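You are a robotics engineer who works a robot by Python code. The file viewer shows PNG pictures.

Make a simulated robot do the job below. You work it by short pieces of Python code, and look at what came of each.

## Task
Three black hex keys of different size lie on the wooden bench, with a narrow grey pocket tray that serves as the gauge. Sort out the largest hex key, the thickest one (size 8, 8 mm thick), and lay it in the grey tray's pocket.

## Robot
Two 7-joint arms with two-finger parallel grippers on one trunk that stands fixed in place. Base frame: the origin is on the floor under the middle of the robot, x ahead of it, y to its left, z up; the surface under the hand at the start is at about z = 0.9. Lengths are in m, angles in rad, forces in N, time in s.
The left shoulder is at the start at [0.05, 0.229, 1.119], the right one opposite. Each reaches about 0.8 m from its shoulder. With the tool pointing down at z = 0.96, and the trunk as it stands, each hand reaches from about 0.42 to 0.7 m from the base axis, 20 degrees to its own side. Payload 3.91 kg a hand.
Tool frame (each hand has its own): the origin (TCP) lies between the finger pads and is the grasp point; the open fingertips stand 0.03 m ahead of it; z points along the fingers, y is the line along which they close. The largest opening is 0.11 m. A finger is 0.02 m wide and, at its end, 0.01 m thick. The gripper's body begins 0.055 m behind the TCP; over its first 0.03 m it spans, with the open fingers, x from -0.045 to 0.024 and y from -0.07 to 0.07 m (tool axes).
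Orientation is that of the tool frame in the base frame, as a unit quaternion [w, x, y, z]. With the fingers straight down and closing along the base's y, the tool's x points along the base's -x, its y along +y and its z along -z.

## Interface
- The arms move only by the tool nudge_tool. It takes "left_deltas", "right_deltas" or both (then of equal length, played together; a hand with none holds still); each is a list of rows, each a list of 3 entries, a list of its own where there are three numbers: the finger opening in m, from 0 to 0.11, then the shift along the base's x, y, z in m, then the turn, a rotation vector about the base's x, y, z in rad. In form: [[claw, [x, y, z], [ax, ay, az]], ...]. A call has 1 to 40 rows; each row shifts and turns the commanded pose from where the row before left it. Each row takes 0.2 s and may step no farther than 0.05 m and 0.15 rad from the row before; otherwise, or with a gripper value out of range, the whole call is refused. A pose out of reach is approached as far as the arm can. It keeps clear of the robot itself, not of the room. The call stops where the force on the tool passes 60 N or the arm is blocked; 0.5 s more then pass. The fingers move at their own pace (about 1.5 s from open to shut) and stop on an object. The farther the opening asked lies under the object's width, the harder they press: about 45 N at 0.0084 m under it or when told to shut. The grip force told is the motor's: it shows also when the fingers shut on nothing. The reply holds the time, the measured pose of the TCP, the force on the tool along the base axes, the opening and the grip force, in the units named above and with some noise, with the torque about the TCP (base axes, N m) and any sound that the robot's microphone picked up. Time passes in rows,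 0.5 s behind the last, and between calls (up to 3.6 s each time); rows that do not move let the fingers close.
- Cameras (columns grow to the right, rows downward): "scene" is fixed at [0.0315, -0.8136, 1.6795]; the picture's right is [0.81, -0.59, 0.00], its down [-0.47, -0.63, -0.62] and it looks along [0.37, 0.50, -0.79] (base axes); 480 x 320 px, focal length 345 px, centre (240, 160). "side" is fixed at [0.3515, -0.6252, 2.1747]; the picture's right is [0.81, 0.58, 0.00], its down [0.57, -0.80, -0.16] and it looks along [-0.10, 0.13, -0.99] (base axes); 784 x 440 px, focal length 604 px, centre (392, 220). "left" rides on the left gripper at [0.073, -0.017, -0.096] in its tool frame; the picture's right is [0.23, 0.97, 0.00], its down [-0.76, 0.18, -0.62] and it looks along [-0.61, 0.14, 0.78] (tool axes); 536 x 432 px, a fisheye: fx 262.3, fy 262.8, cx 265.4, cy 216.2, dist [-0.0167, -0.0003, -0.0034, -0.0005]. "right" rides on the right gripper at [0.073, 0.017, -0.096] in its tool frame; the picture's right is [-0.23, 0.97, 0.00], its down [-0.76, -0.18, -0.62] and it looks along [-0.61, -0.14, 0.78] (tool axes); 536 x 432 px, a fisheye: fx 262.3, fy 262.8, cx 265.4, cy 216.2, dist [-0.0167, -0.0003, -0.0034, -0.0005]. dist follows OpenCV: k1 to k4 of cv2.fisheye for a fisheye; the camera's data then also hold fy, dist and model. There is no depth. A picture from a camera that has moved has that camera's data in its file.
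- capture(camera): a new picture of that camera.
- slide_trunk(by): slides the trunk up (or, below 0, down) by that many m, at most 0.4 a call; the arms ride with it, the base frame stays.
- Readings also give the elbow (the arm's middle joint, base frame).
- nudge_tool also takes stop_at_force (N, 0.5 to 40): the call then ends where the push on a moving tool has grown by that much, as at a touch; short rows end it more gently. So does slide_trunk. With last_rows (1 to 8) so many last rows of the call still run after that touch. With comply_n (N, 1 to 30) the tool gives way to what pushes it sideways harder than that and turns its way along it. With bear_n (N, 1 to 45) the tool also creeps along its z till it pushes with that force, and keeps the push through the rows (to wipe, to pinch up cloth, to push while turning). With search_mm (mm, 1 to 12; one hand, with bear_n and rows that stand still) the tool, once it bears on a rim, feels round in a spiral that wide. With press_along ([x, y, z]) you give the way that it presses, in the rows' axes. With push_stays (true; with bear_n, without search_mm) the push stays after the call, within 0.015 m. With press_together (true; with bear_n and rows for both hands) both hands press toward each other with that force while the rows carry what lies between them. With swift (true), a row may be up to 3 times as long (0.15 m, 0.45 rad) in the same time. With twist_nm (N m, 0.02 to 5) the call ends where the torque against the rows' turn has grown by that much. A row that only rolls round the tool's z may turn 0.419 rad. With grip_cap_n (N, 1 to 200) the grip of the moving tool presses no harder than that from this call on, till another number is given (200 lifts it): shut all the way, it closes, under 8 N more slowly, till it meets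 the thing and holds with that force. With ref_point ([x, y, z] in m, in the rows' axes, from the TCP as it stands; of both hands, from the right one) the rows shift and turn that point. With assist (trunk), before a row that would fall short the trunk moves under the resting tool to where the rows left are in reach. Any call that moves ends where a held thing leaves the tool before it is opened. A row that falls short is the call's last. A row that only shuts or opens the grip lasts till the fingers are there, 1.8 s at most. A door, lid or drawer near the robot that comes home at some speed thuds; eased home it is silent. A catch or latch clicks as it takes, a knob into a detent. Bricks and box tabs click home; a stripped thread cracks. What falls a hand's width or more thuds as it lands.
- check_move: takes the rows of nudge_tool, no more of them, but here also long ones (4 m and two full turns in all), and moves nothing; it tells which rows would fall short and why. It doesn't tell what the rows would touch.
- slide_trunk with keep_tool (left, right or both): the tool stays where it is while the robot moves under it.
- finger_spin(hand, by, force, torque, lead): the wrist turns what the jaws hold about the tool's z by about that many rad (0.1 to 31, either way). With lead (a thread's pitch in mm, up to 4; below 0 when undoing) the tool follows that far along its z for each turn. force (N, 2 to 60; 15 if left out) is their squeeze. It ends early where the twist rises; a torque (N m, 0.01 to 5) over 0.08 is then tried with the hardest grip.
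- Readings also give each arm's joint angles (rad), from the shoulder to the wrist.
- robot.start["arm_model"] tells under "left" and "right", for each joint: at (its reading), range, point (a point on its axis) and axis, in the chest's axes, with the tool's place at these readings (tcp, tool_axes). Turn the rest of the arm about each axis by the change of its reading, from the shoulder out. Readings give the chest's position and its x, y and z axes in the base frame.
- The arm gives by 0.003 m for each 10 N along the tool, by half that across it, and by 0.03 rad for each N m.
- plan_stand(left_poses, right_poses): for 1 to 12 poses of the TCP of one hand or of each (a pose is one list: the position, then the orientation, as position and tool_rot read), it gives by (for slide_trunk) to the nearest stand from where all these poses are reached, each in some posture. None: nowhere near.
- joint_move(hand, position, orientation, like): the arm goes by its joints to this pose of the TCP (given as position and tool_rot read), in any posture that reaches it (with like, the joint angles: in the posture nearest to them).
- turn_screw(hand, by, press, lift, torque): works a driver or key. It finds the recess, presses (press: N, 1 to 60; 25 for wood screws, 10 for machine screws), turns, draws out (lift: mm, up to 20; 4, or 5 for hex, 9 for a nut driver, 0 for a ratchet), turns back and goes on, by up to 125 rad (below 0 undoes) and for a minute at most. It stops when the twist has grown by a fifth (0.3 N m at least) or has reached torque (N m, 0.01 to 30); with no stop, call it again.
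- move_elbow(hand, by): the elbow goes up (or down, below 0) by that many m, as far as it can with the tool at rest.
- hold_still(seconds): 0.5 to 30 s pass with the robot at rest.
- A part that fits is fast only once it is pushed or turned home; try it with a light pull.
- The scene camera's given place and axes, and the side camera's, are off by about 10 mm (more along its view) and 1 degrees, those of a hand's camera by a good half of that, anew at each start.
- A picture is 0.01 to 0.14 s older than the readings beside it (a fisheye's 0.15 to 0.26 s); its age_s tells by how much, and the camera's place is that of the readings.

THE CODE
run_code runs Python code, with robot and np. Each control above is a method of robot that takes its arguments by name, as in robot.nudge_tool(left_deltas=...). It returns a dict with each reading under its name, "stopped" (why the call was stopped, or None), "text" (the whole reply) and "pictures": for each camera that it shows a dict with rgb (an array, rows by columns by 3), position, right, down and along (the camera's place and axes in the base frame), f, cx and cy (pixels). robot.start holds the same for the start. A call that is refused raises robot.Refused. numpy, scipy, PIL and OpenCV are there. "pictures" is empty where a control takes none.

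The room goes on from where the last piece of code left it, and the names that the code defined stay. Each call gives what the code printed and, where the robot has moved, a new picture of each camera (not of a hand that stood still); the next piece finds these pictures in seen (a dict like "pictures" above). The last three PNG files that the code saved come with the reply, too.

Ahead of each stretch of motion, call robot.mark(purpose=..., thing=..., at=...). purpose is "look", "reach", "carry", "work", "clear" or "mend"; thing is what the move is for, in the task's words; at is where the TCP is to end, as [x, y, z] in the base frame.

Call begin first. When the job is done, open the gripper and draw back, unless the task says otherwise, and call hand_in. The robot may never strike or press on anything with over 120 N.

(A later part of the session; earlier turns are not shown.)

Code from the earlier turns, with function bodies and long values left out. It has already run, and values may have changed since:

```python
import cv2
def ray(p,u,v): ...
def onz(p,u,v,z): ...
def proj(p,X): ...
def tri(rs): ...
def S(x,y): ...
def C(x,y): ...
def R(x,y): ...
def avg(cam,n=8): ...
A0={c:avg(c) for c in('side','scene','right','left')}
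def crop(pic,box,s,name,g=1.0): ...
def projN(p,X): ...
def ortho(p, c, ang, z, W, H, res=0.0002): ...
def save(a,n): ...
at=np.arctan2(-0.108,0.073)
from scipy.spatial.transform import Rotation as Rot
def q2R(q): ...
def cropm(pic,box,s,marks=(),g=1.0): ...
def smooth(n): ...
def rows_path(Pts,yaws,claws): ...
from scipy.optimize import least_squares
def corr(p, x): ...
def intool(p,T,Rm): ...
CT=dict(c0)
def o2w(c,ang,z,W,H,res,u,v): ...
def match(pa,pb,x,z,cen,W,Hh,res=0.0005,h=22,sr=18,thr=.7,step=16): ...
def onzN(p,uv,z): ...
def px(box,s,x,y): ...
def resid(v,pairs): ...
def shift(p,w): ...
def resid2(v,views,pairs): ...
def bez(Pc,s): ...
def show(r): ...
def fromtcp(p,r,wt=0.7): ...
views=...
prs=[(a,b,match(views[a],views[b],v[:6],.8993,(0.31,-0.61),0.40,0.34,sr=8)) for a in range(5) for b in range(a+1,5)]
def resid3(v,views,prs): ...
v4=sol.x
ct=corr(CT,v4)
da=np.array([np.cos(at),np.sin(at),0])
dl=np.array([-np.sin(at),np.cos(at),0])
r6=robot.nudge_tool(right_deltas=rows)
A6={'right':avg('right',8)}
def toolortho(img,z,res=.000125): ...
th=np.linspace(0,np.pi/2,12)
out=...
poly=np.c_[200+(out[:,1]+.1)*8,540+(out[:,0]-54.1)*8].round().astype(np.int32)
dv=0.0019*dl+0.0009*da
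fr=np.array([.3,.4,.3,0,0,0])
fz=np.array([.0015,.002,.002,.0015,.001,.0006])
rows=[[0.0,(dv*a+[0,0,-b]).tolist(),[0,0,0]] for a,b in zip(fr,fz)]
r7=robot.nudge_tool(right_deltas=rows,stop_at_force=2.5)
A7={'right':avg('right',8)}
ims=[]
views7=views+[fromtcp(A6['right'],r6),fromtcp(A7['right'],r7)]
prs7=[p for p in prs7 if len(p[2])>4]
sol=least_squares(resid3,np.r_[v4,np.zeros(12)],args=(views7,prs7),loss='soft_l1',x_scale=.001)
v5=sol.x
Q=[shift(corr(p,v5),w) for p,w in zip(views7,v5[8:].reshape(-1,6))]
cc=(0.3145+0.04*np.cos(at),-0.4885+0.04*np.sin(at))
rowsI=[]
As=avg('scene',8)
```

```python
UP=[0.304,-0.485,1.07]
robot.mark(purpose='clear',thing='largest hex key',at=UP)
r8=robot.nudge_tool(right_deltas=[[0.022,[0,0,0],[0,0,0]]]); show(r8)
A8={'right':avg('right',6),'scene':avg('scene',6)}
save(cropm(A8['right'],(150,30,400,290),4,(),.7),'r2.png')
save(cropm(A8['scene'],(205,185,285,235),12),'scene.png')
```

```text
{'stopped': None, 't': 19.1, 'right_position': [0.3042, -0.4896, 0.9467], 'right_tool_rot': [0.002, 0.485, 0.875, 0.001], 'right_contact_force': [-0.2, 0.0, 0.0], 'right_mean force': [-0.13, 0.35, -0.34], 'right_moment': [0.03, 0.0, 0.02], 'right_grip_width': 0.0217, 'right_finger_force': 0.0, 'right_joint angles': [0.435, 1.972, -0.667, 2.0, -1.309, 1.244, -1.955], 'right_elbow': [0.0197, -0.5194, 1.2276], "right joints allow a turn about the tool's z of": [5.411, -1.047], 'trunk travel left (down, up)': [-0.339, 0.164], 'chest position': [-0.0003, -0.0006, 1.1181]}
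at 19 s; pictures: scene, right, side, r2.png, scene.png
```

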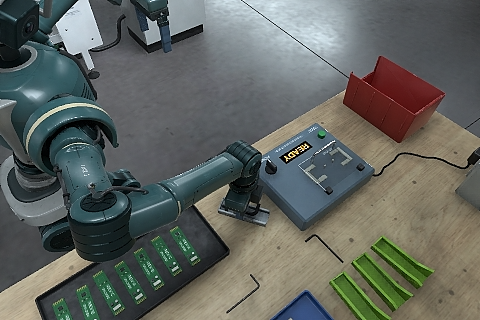

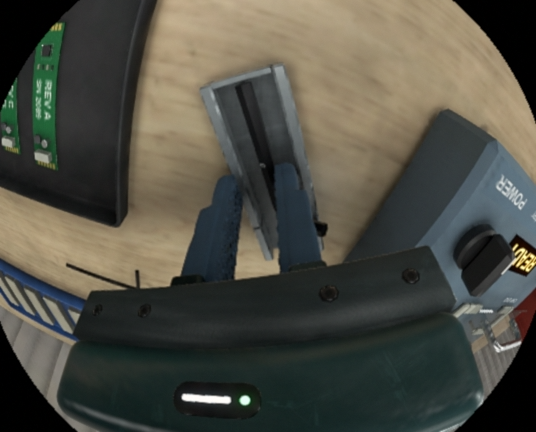

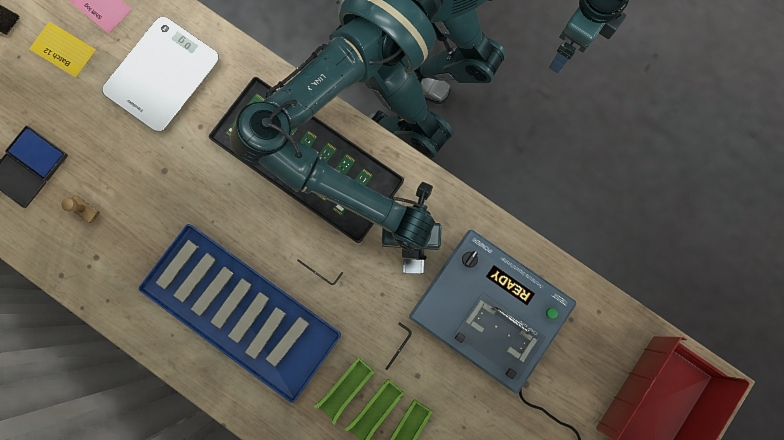

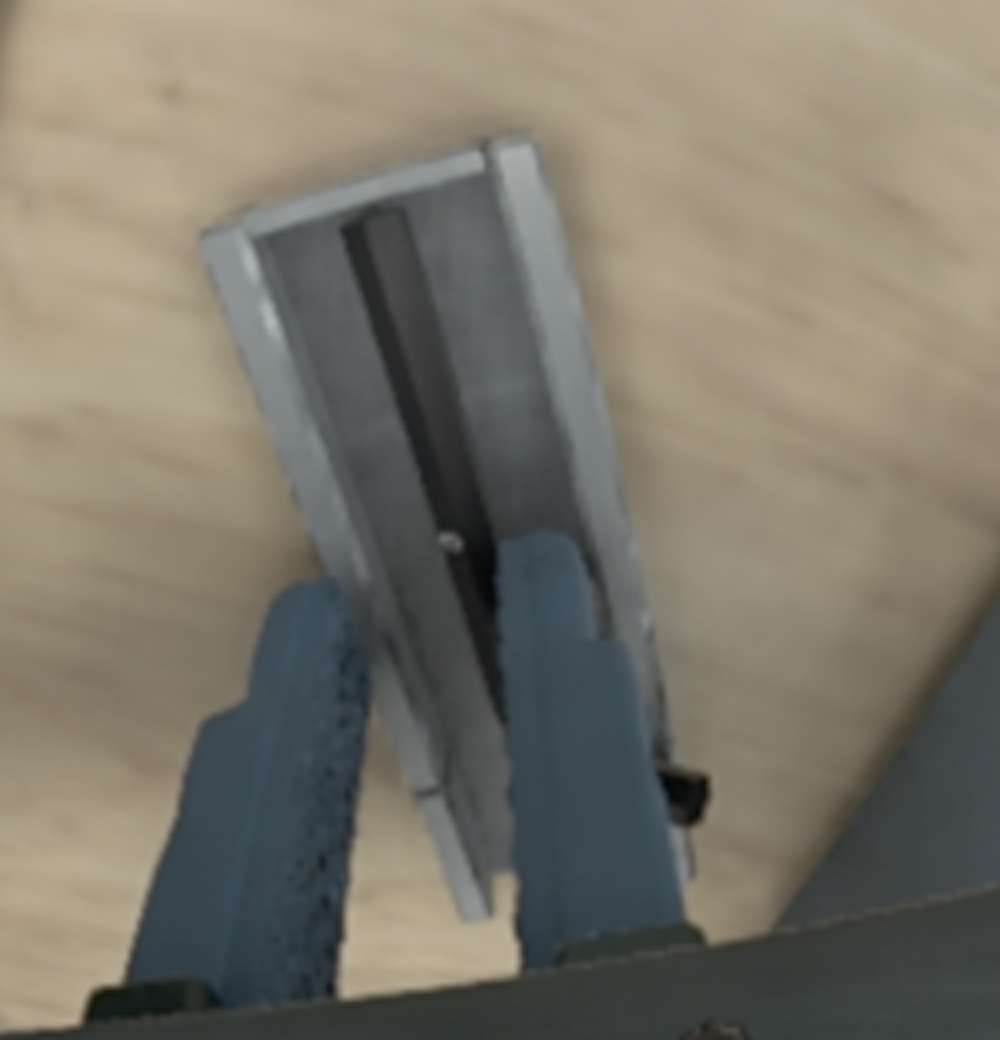

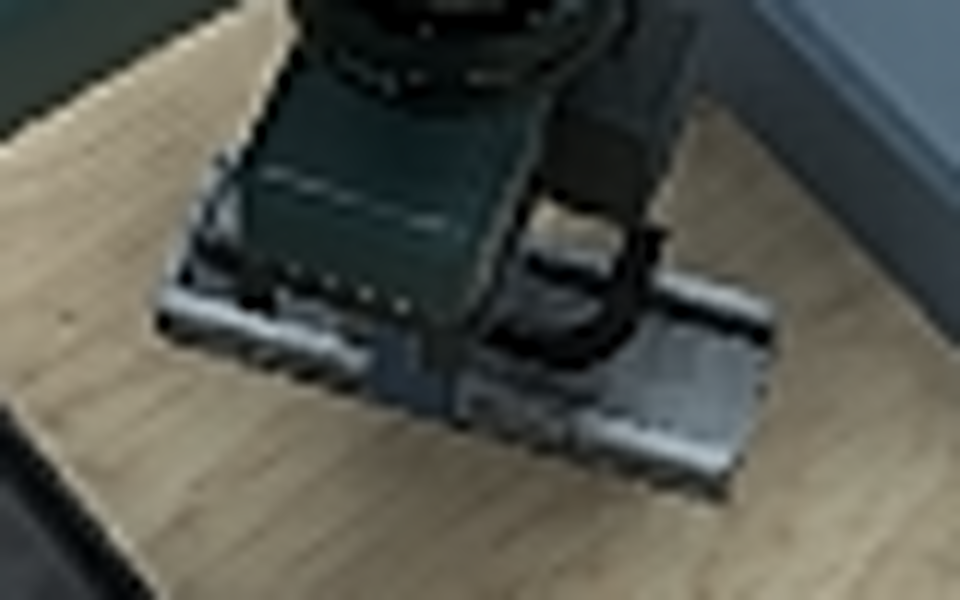

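```python
q8=dict(Q[6]); q8['f32']=A8['right']['f32']
c3=np.array([0.3145,-0.4885,0])
def tf(X): return np.round(1000*np.array([(X-c3)@dl,(X-c3)@da,X[2]-.9023]),1)
b=(150,30)
for n,uv,z in [('wallL back inner',(256,238),.9145),('wallR back inner',(494,170),.9145),('wallL front',(477,920),.9145),('wallR back outer',(540,140),.9145),('long end',(372,217),.9068),('8',(450,542),.9102)]:
    print(n,tf(onz(q8,*px(b,4,*uv),z)))
def keypts(l0,a0_,psi,tilt):
    cl=[((x,0),(0,1)) for x in np.linspace(0,77.4,8)]+[((77.4+12*np.sin(t),12-12*np.cos(t)),(-np.sin(t),np.cos(t))) for t in th]+[((89.4,31.1),(-1,0))]
    L=np.array([[(c[0]+n[0]*4.62*np.cos(k*np.pi/3),c[1]+n[1]*4.62*np.cos(k*np.pi/3),4.62*np.sin(k*np.pi/3)) for c,n in cl] for k in range(6)])
    L=L@(Rot.from_euler('z',psi)*Rot.from_euler('x',tilt)).as_matrix().T+[a0_,l0,4.5]
    return c3+[0,0,.9023]+L@np.array([da,dl,[0,0,1]])/1000
K=keypts(-3.5,-58.5,np.radians(-.5),np.radians(33))
im=cropm(q8,(190,55,350,275),5,(),.6); im0=im.copy()
uv=((projN(q8,K)+.5-[190,55])*5).round().astype(np.int32)
cv2.polylines(im,list(uv),False,(255,0,0),1); cv2.polylines(im,[uv[:,0].copy(),uv[:,-1].copy()],True,(255,255,0),1)
save(np.hstack([im0,im]),'h.png')
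print('tip',[tf(x) for x in K[:,-1]])
```

```text
wallL back inner [-15.7 -62.1  12.2]
wallR back inner [ 13.9 -62.1  12.2]
wallL front [-20.2  58.8  12.2]
wallR back outer [ 20.  -64.4  12.2]
long end [ -2.5 -59.3   4.5]
8 [ -5.2 -12.8   7.9]
tip [array([21.8, 26.5, 21.4]), array([19.6, 28.8, 24.8]), array([19.6, 33.4, 24.8]), array([21.8, 35.7, 21.4]), array([24. , 33.5, 18.1]), array([24. , 28.8, 18.1])]
at 19 s; pictures: h.png
```

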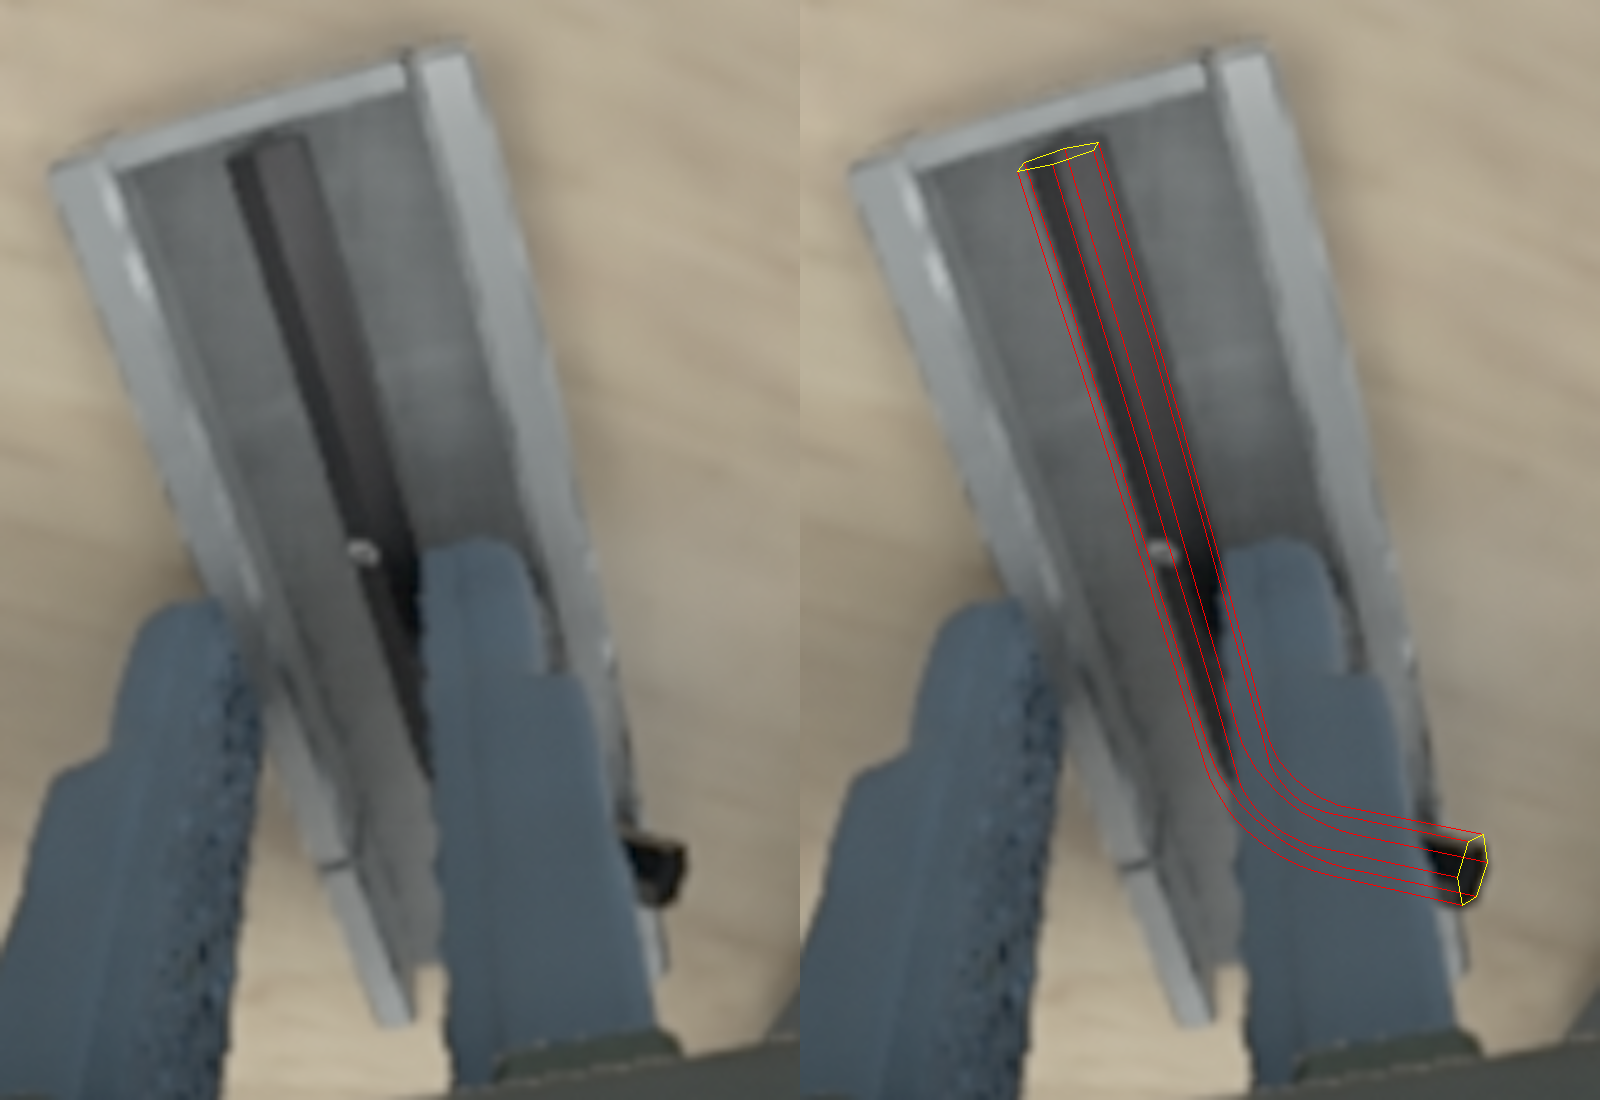

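```python
Mw=np.stack([q8['right'],q8['down'],q8['along']],1); ct=corr(CT,v5); Mt=np.stack([ct['right'],ct['down'],ct['along']],1)
tipT=(K[:,-1]-q8['position'])@Mw@Mt.T+ct['position']; print(tipT)
T8=np.array(r8['right_position']); R8=q2R(r8['right_tool_rot']); fx=-R8[:,0]*[1,1,0]; fy=R8[:,1]*[1,1,0]
fw=-tipT[:,0].mean(); ytip=tipT[:,1].max(); op=2*(ytip+0.005)
robot.mark(purpose='reach',thing='largest hex key',at=(T8+fw*fx).tolist())
s=smooth(5)
r9=robot.nudge_tool(right_deltas=[[float(op),[0,0,0],[0,0,0]]]+rows_path(np.outer(s,fw*fx),0*s,op+0*s)); show(r9)
A9={'right':avg('right',6)}
save(cropm(A9['right'],(150,30,400,290),4,(),.7),'r2.png')
```

```text
[[-0.0298  0.0328  0.022 ]
 [-0.0322  0.0307  0.0186]
 [-0.0368  0.0308  0.0186]
 [-0.0391  0.0331  0.022 ]
 [-0.0367  0.0352  0.0254]
 [-0.0321  0.035   0.0254]]
{'stopped': None, 't': 21.4, 'right_position': [0.323, -0.5194, 0.9456], 'right_tool_rot': [0.001, 0.485, 0.875, 0.001], 'right_contact_force': [-0.6, -0.2, 0.5], 'right_moment': [0.02, -0.01, -0.02], 'right_grip_width': 0.0804, 'right_finger_force': 0.1, 'right_joint angles': [0.398, 1.901, -0.613, 1.854, -1.323, 1.306, -2.039], 'right_elbow': [0.0296, -0.5253, 1.2062], "right joints allow a turn about the tool's z of": [5.585, -0.873], 'trunk travel left (down, up)': [-0.339, 0.164], 'chest position': [-0.0002, -0.0007, 1.1181]}
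at 21 s; pictures: scene, right, side, r2.png
```

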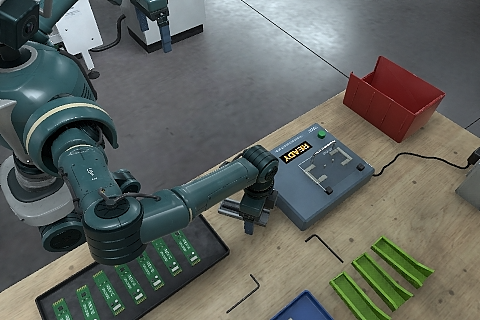

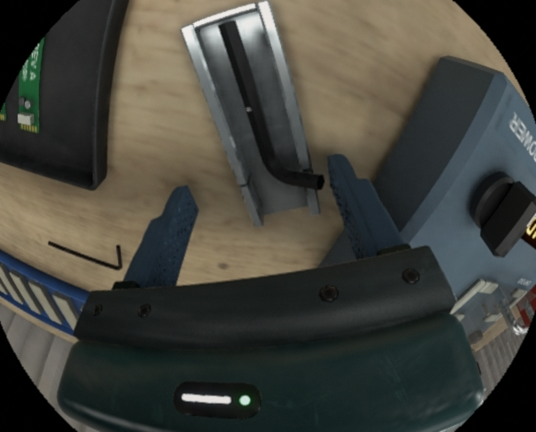

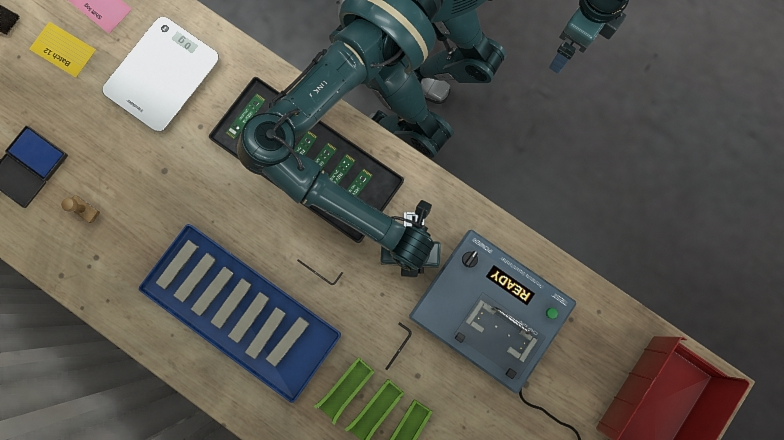

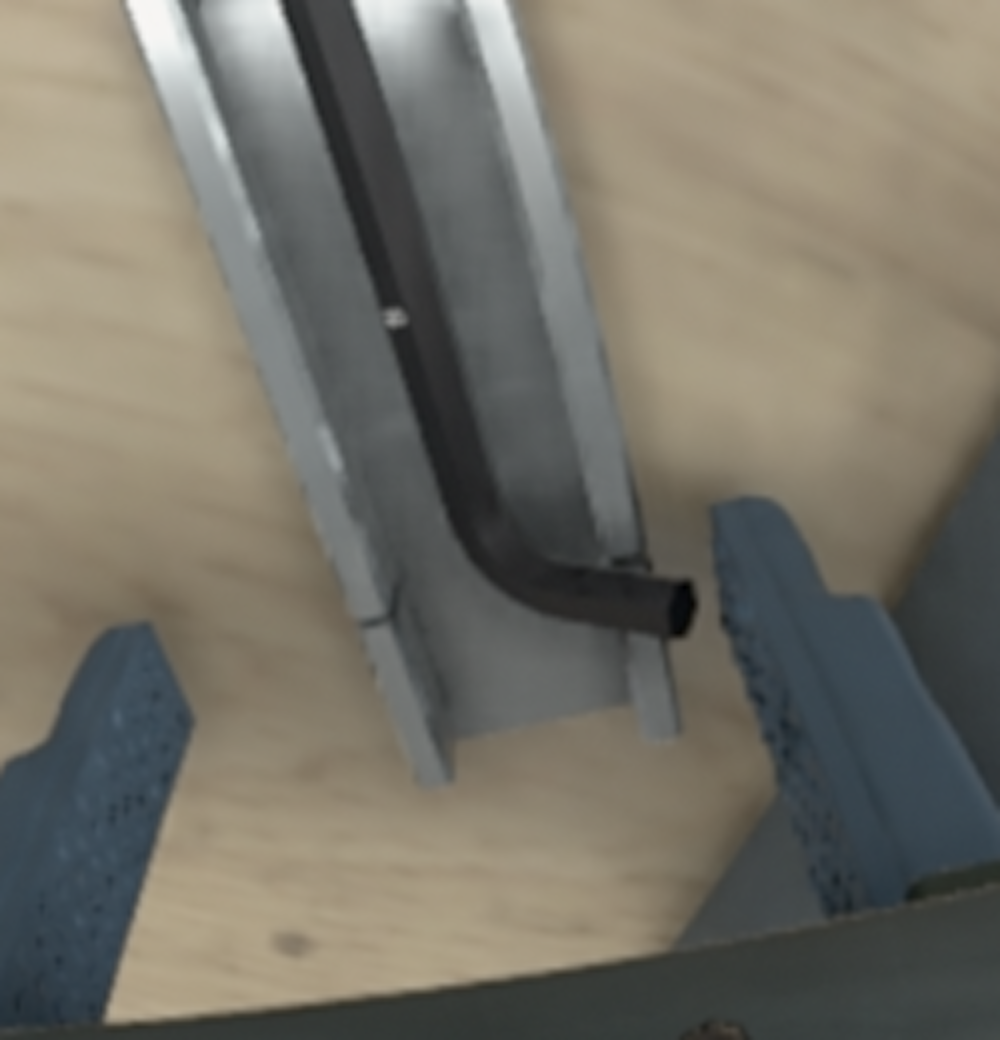

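```python
T9=np.array(r9['right_position'])
robot.mark(purpose='work',thing='largest hex key',at=(T9-0.012*fy).tolist())
st=[.0015,.002,.002,.002,.0015,.0015,.001,.0005]; dz=[.0003,.0003,0,0,0,0,0,0]
r10=robot.nudge_tool(right_deltas=[[float(op),(-a*fy+[0,0,z]).tolist(),[0,0,0]] for a,z in zip(st,dz)],stop_at_force=3); show(r10)
A10={'right':avg('right',6),'scene':avg('scene',6)}
save(cropm(A10['right'],(150,0,400,250),4,(),.7),'r2.png')
save(cropm(A10['scene'],(205,185,285,235),12),'scene.png')
```

```text
{'stopped': None, 't': 23.4, 'right_position': [0.3105, -0.5259, 0.9462], 'right_tool_rot': [0.002, 0.485, 0.875, 0.001], 'right_contact_force': [-0.3, 0.4, 0.2], 'right_moment': [0.0, 0.07, 0.0], 'right_grip_width': 0.0804, 'right_finger_force': 0.1, 'right_joint angles': [0.431, 1.951, -0.681, 1.869, -1.293, 1.267, -2.075], 'right_elbow': [0.019, -0.5231, 1.2215], "right joints allow a turn about the tool's z of": [5.585, -0.873], 'trunk travel left (down, up)': [-0.339, 0.164], 'chest position': [-0.0003, -0.0006, 1.1181]}
at 23 s; pictures: scene, right, side, r2.png, scene.png
```

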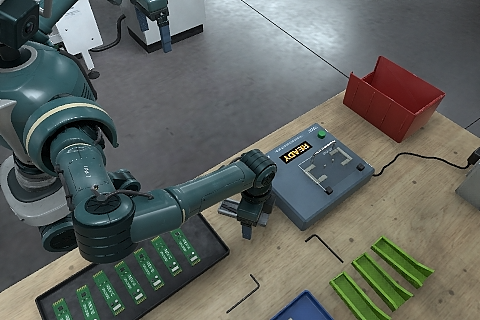

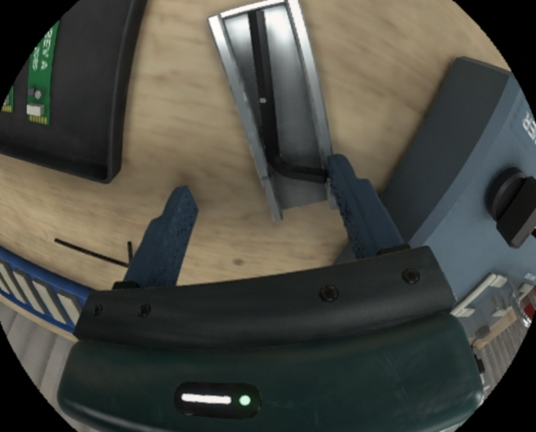

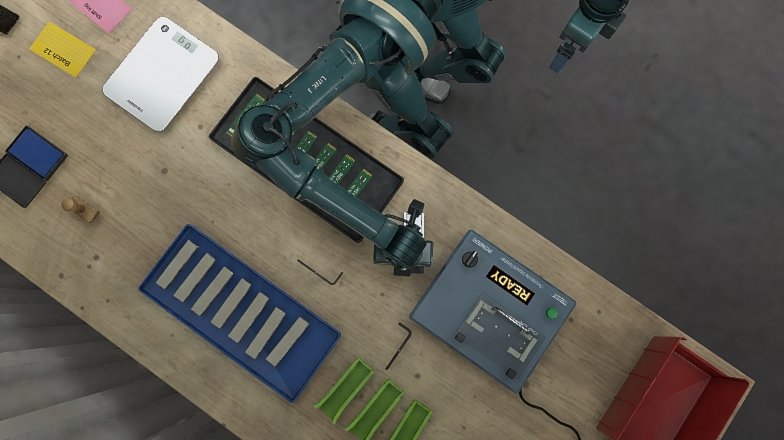

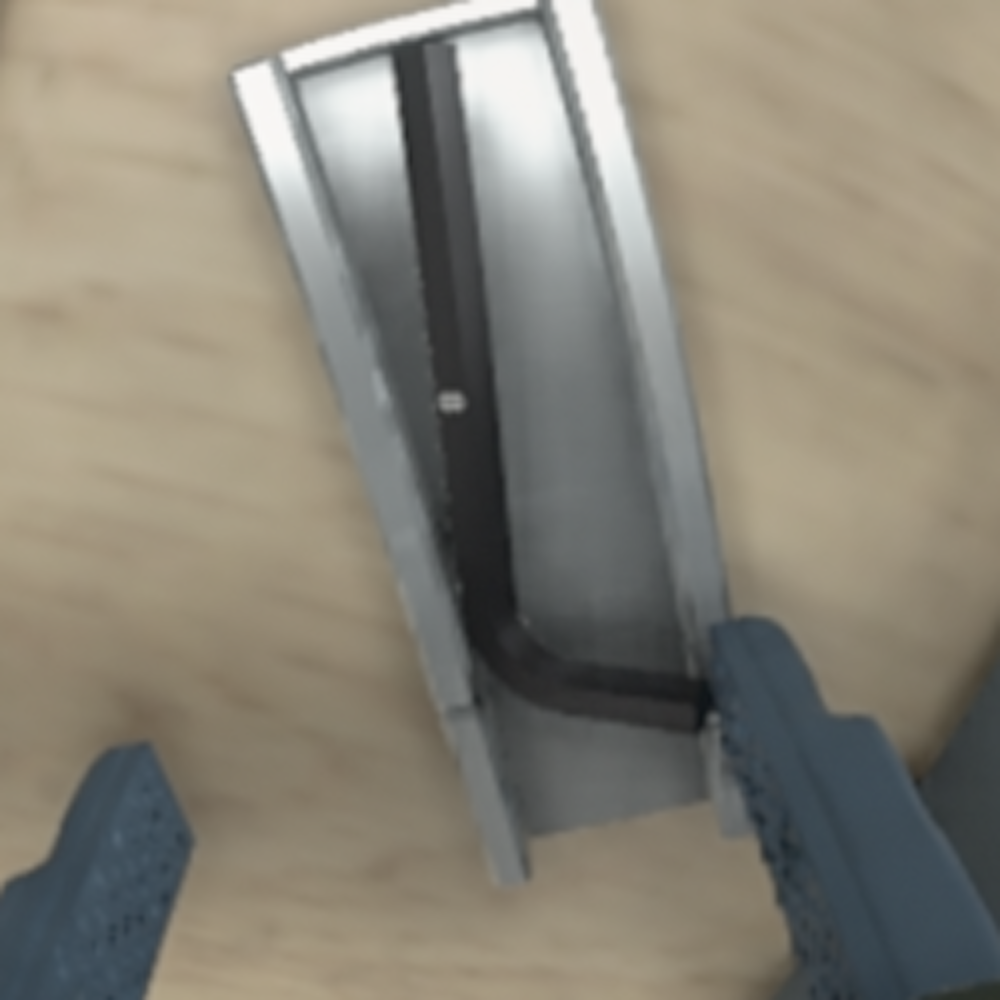

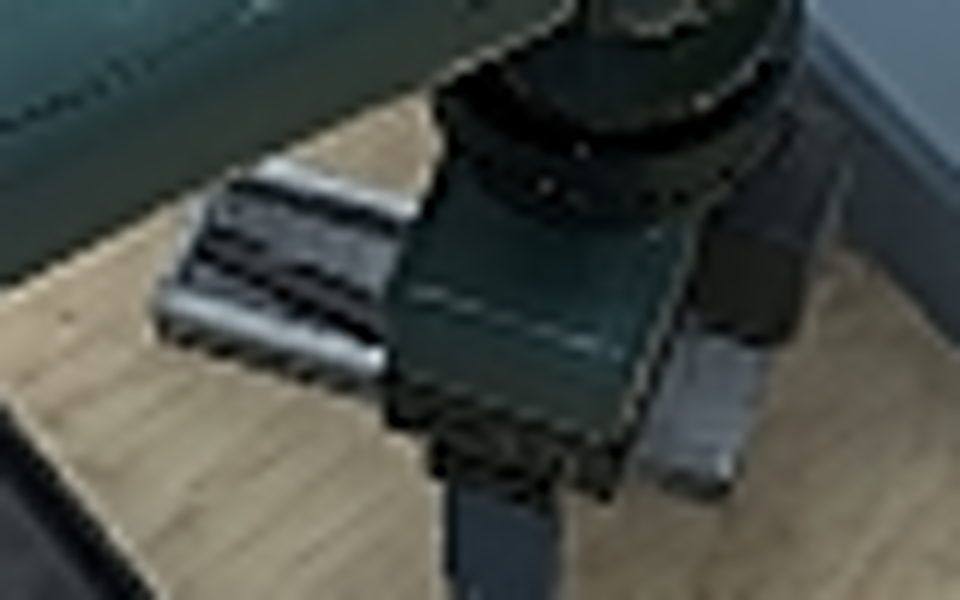

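```python
T10=np.array(r10['right_position']); UP=T10+0.012*fy-0.02*fx+[0,0,0.135]
robot.mark(purpose='clear',thing='largest hex key',at=UP.tolist())
s=smooth(13); Pts=bez([T10,T10+0.008*fy+[0,0,.001],T10+0.008*fy+[0,0,.06],UP],s)
r11=robot.nudge_tool(right_deltas=rows_path(Pts,0*s,0.11+0*s),grip_cap_n=200); show(r11)
A11={c:avg(c,6) for c in('right','scene','side')}
save(cropm(A11['right'],(190,0,350,150),6,(),.7),'r2.png')
save(np.vstack([cropm(A0['scene'],(205,185,285,235),10),cropm(A11['scene'],(205,185,285,235),10)]),'scene.png')
save(cv2.resize(np.abs(A11['side']['f32']-A0['side']['f32'])*3,None,fx=1.6,fy=1.6),'diff.png')
```

```text
{'stopped': None, 't': 26.9, 'right_position': [0.3098, -0.503, 1.0815], 'right_tool_rot': [0.001, 0.485, 0.875, 0.0], 'right_contact_force': [-0.1, -0.3, -0.5], 'right_moment': [0.02, 0.02, 0.0], 'right_grip_width': 0.1101, 'right_finger_force': 0.0, 'right_joint angles': [0.438, 2.042, -0.321, 1.819, -1.121, 1.611, -2.049], 'right_elbow': [0.0103, -0.5086, 1.2511], "right joints allow a turn about the tool's z of": [5.411, -1.047], 'trunk travel left (down, up)': [-0.339, 0.164], 'chest position': [-0.0003, -0.0006, 1.1181]}
at 27 s; pictures: scene, right, side, r2.png, scene.png, diff.png
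```

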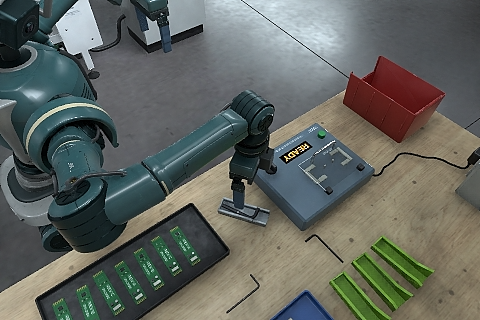

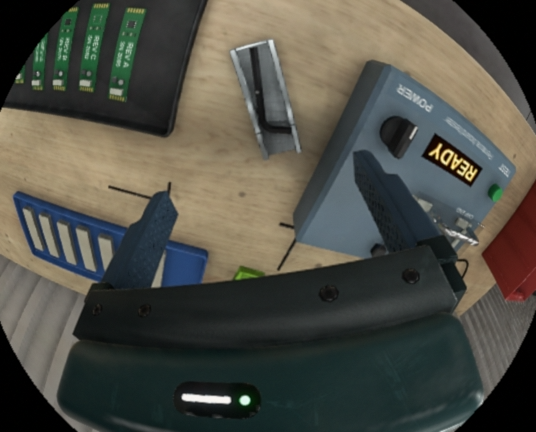

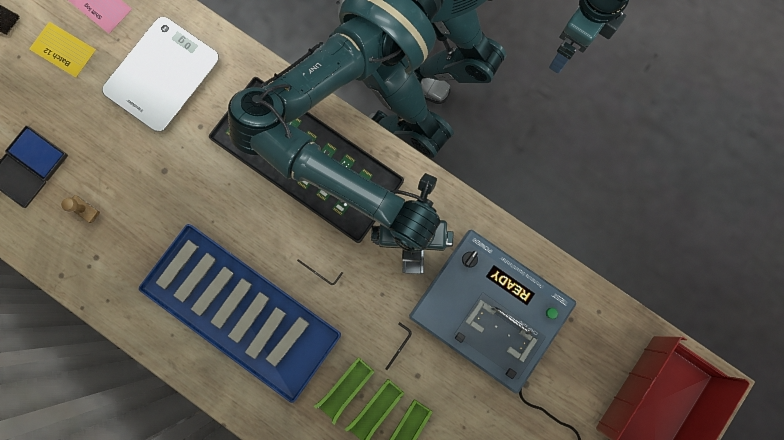

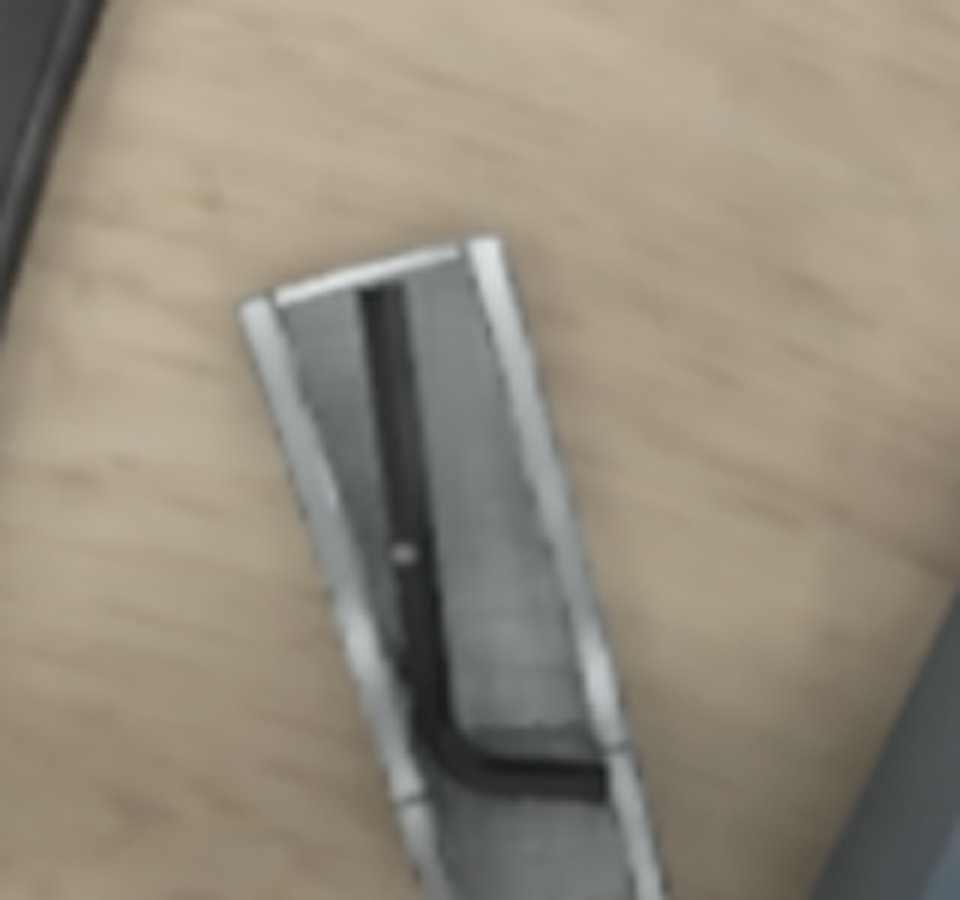

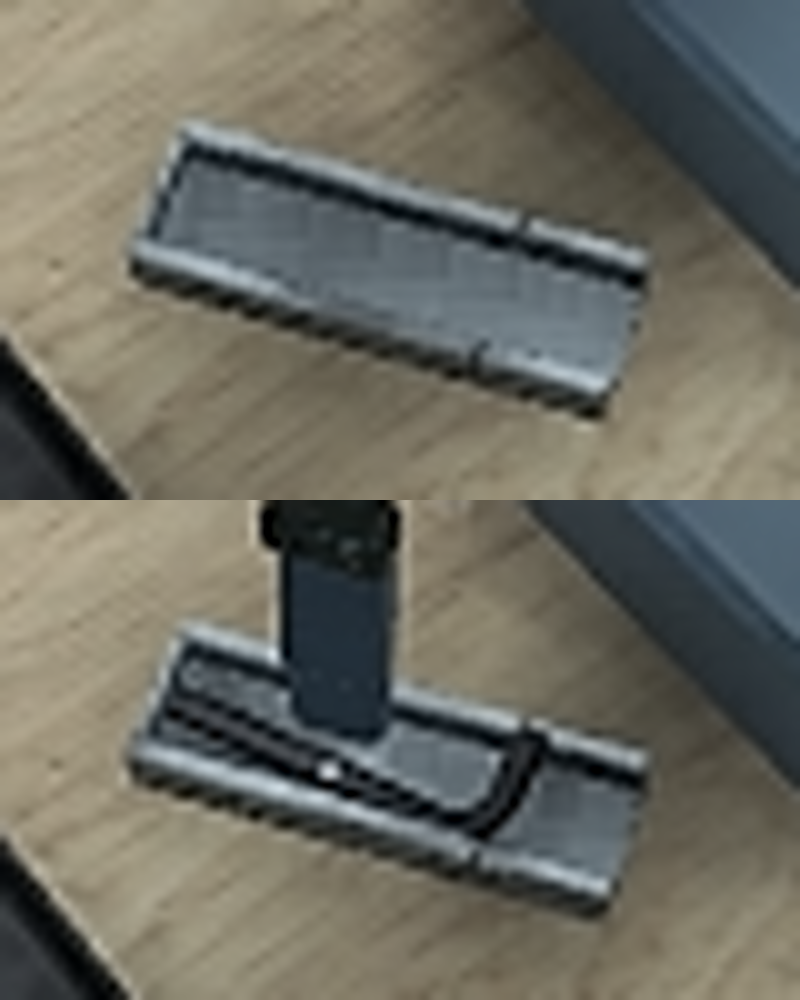

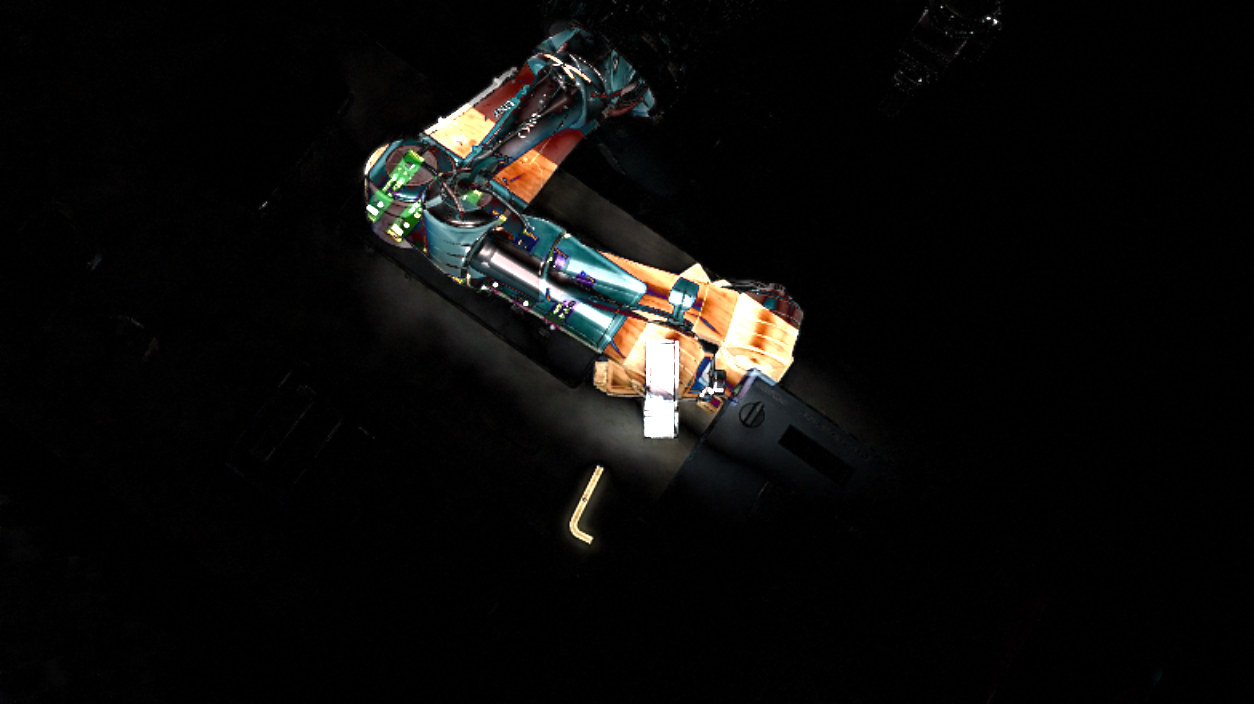

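Request:
hand_in()

```text
Handed in.
```

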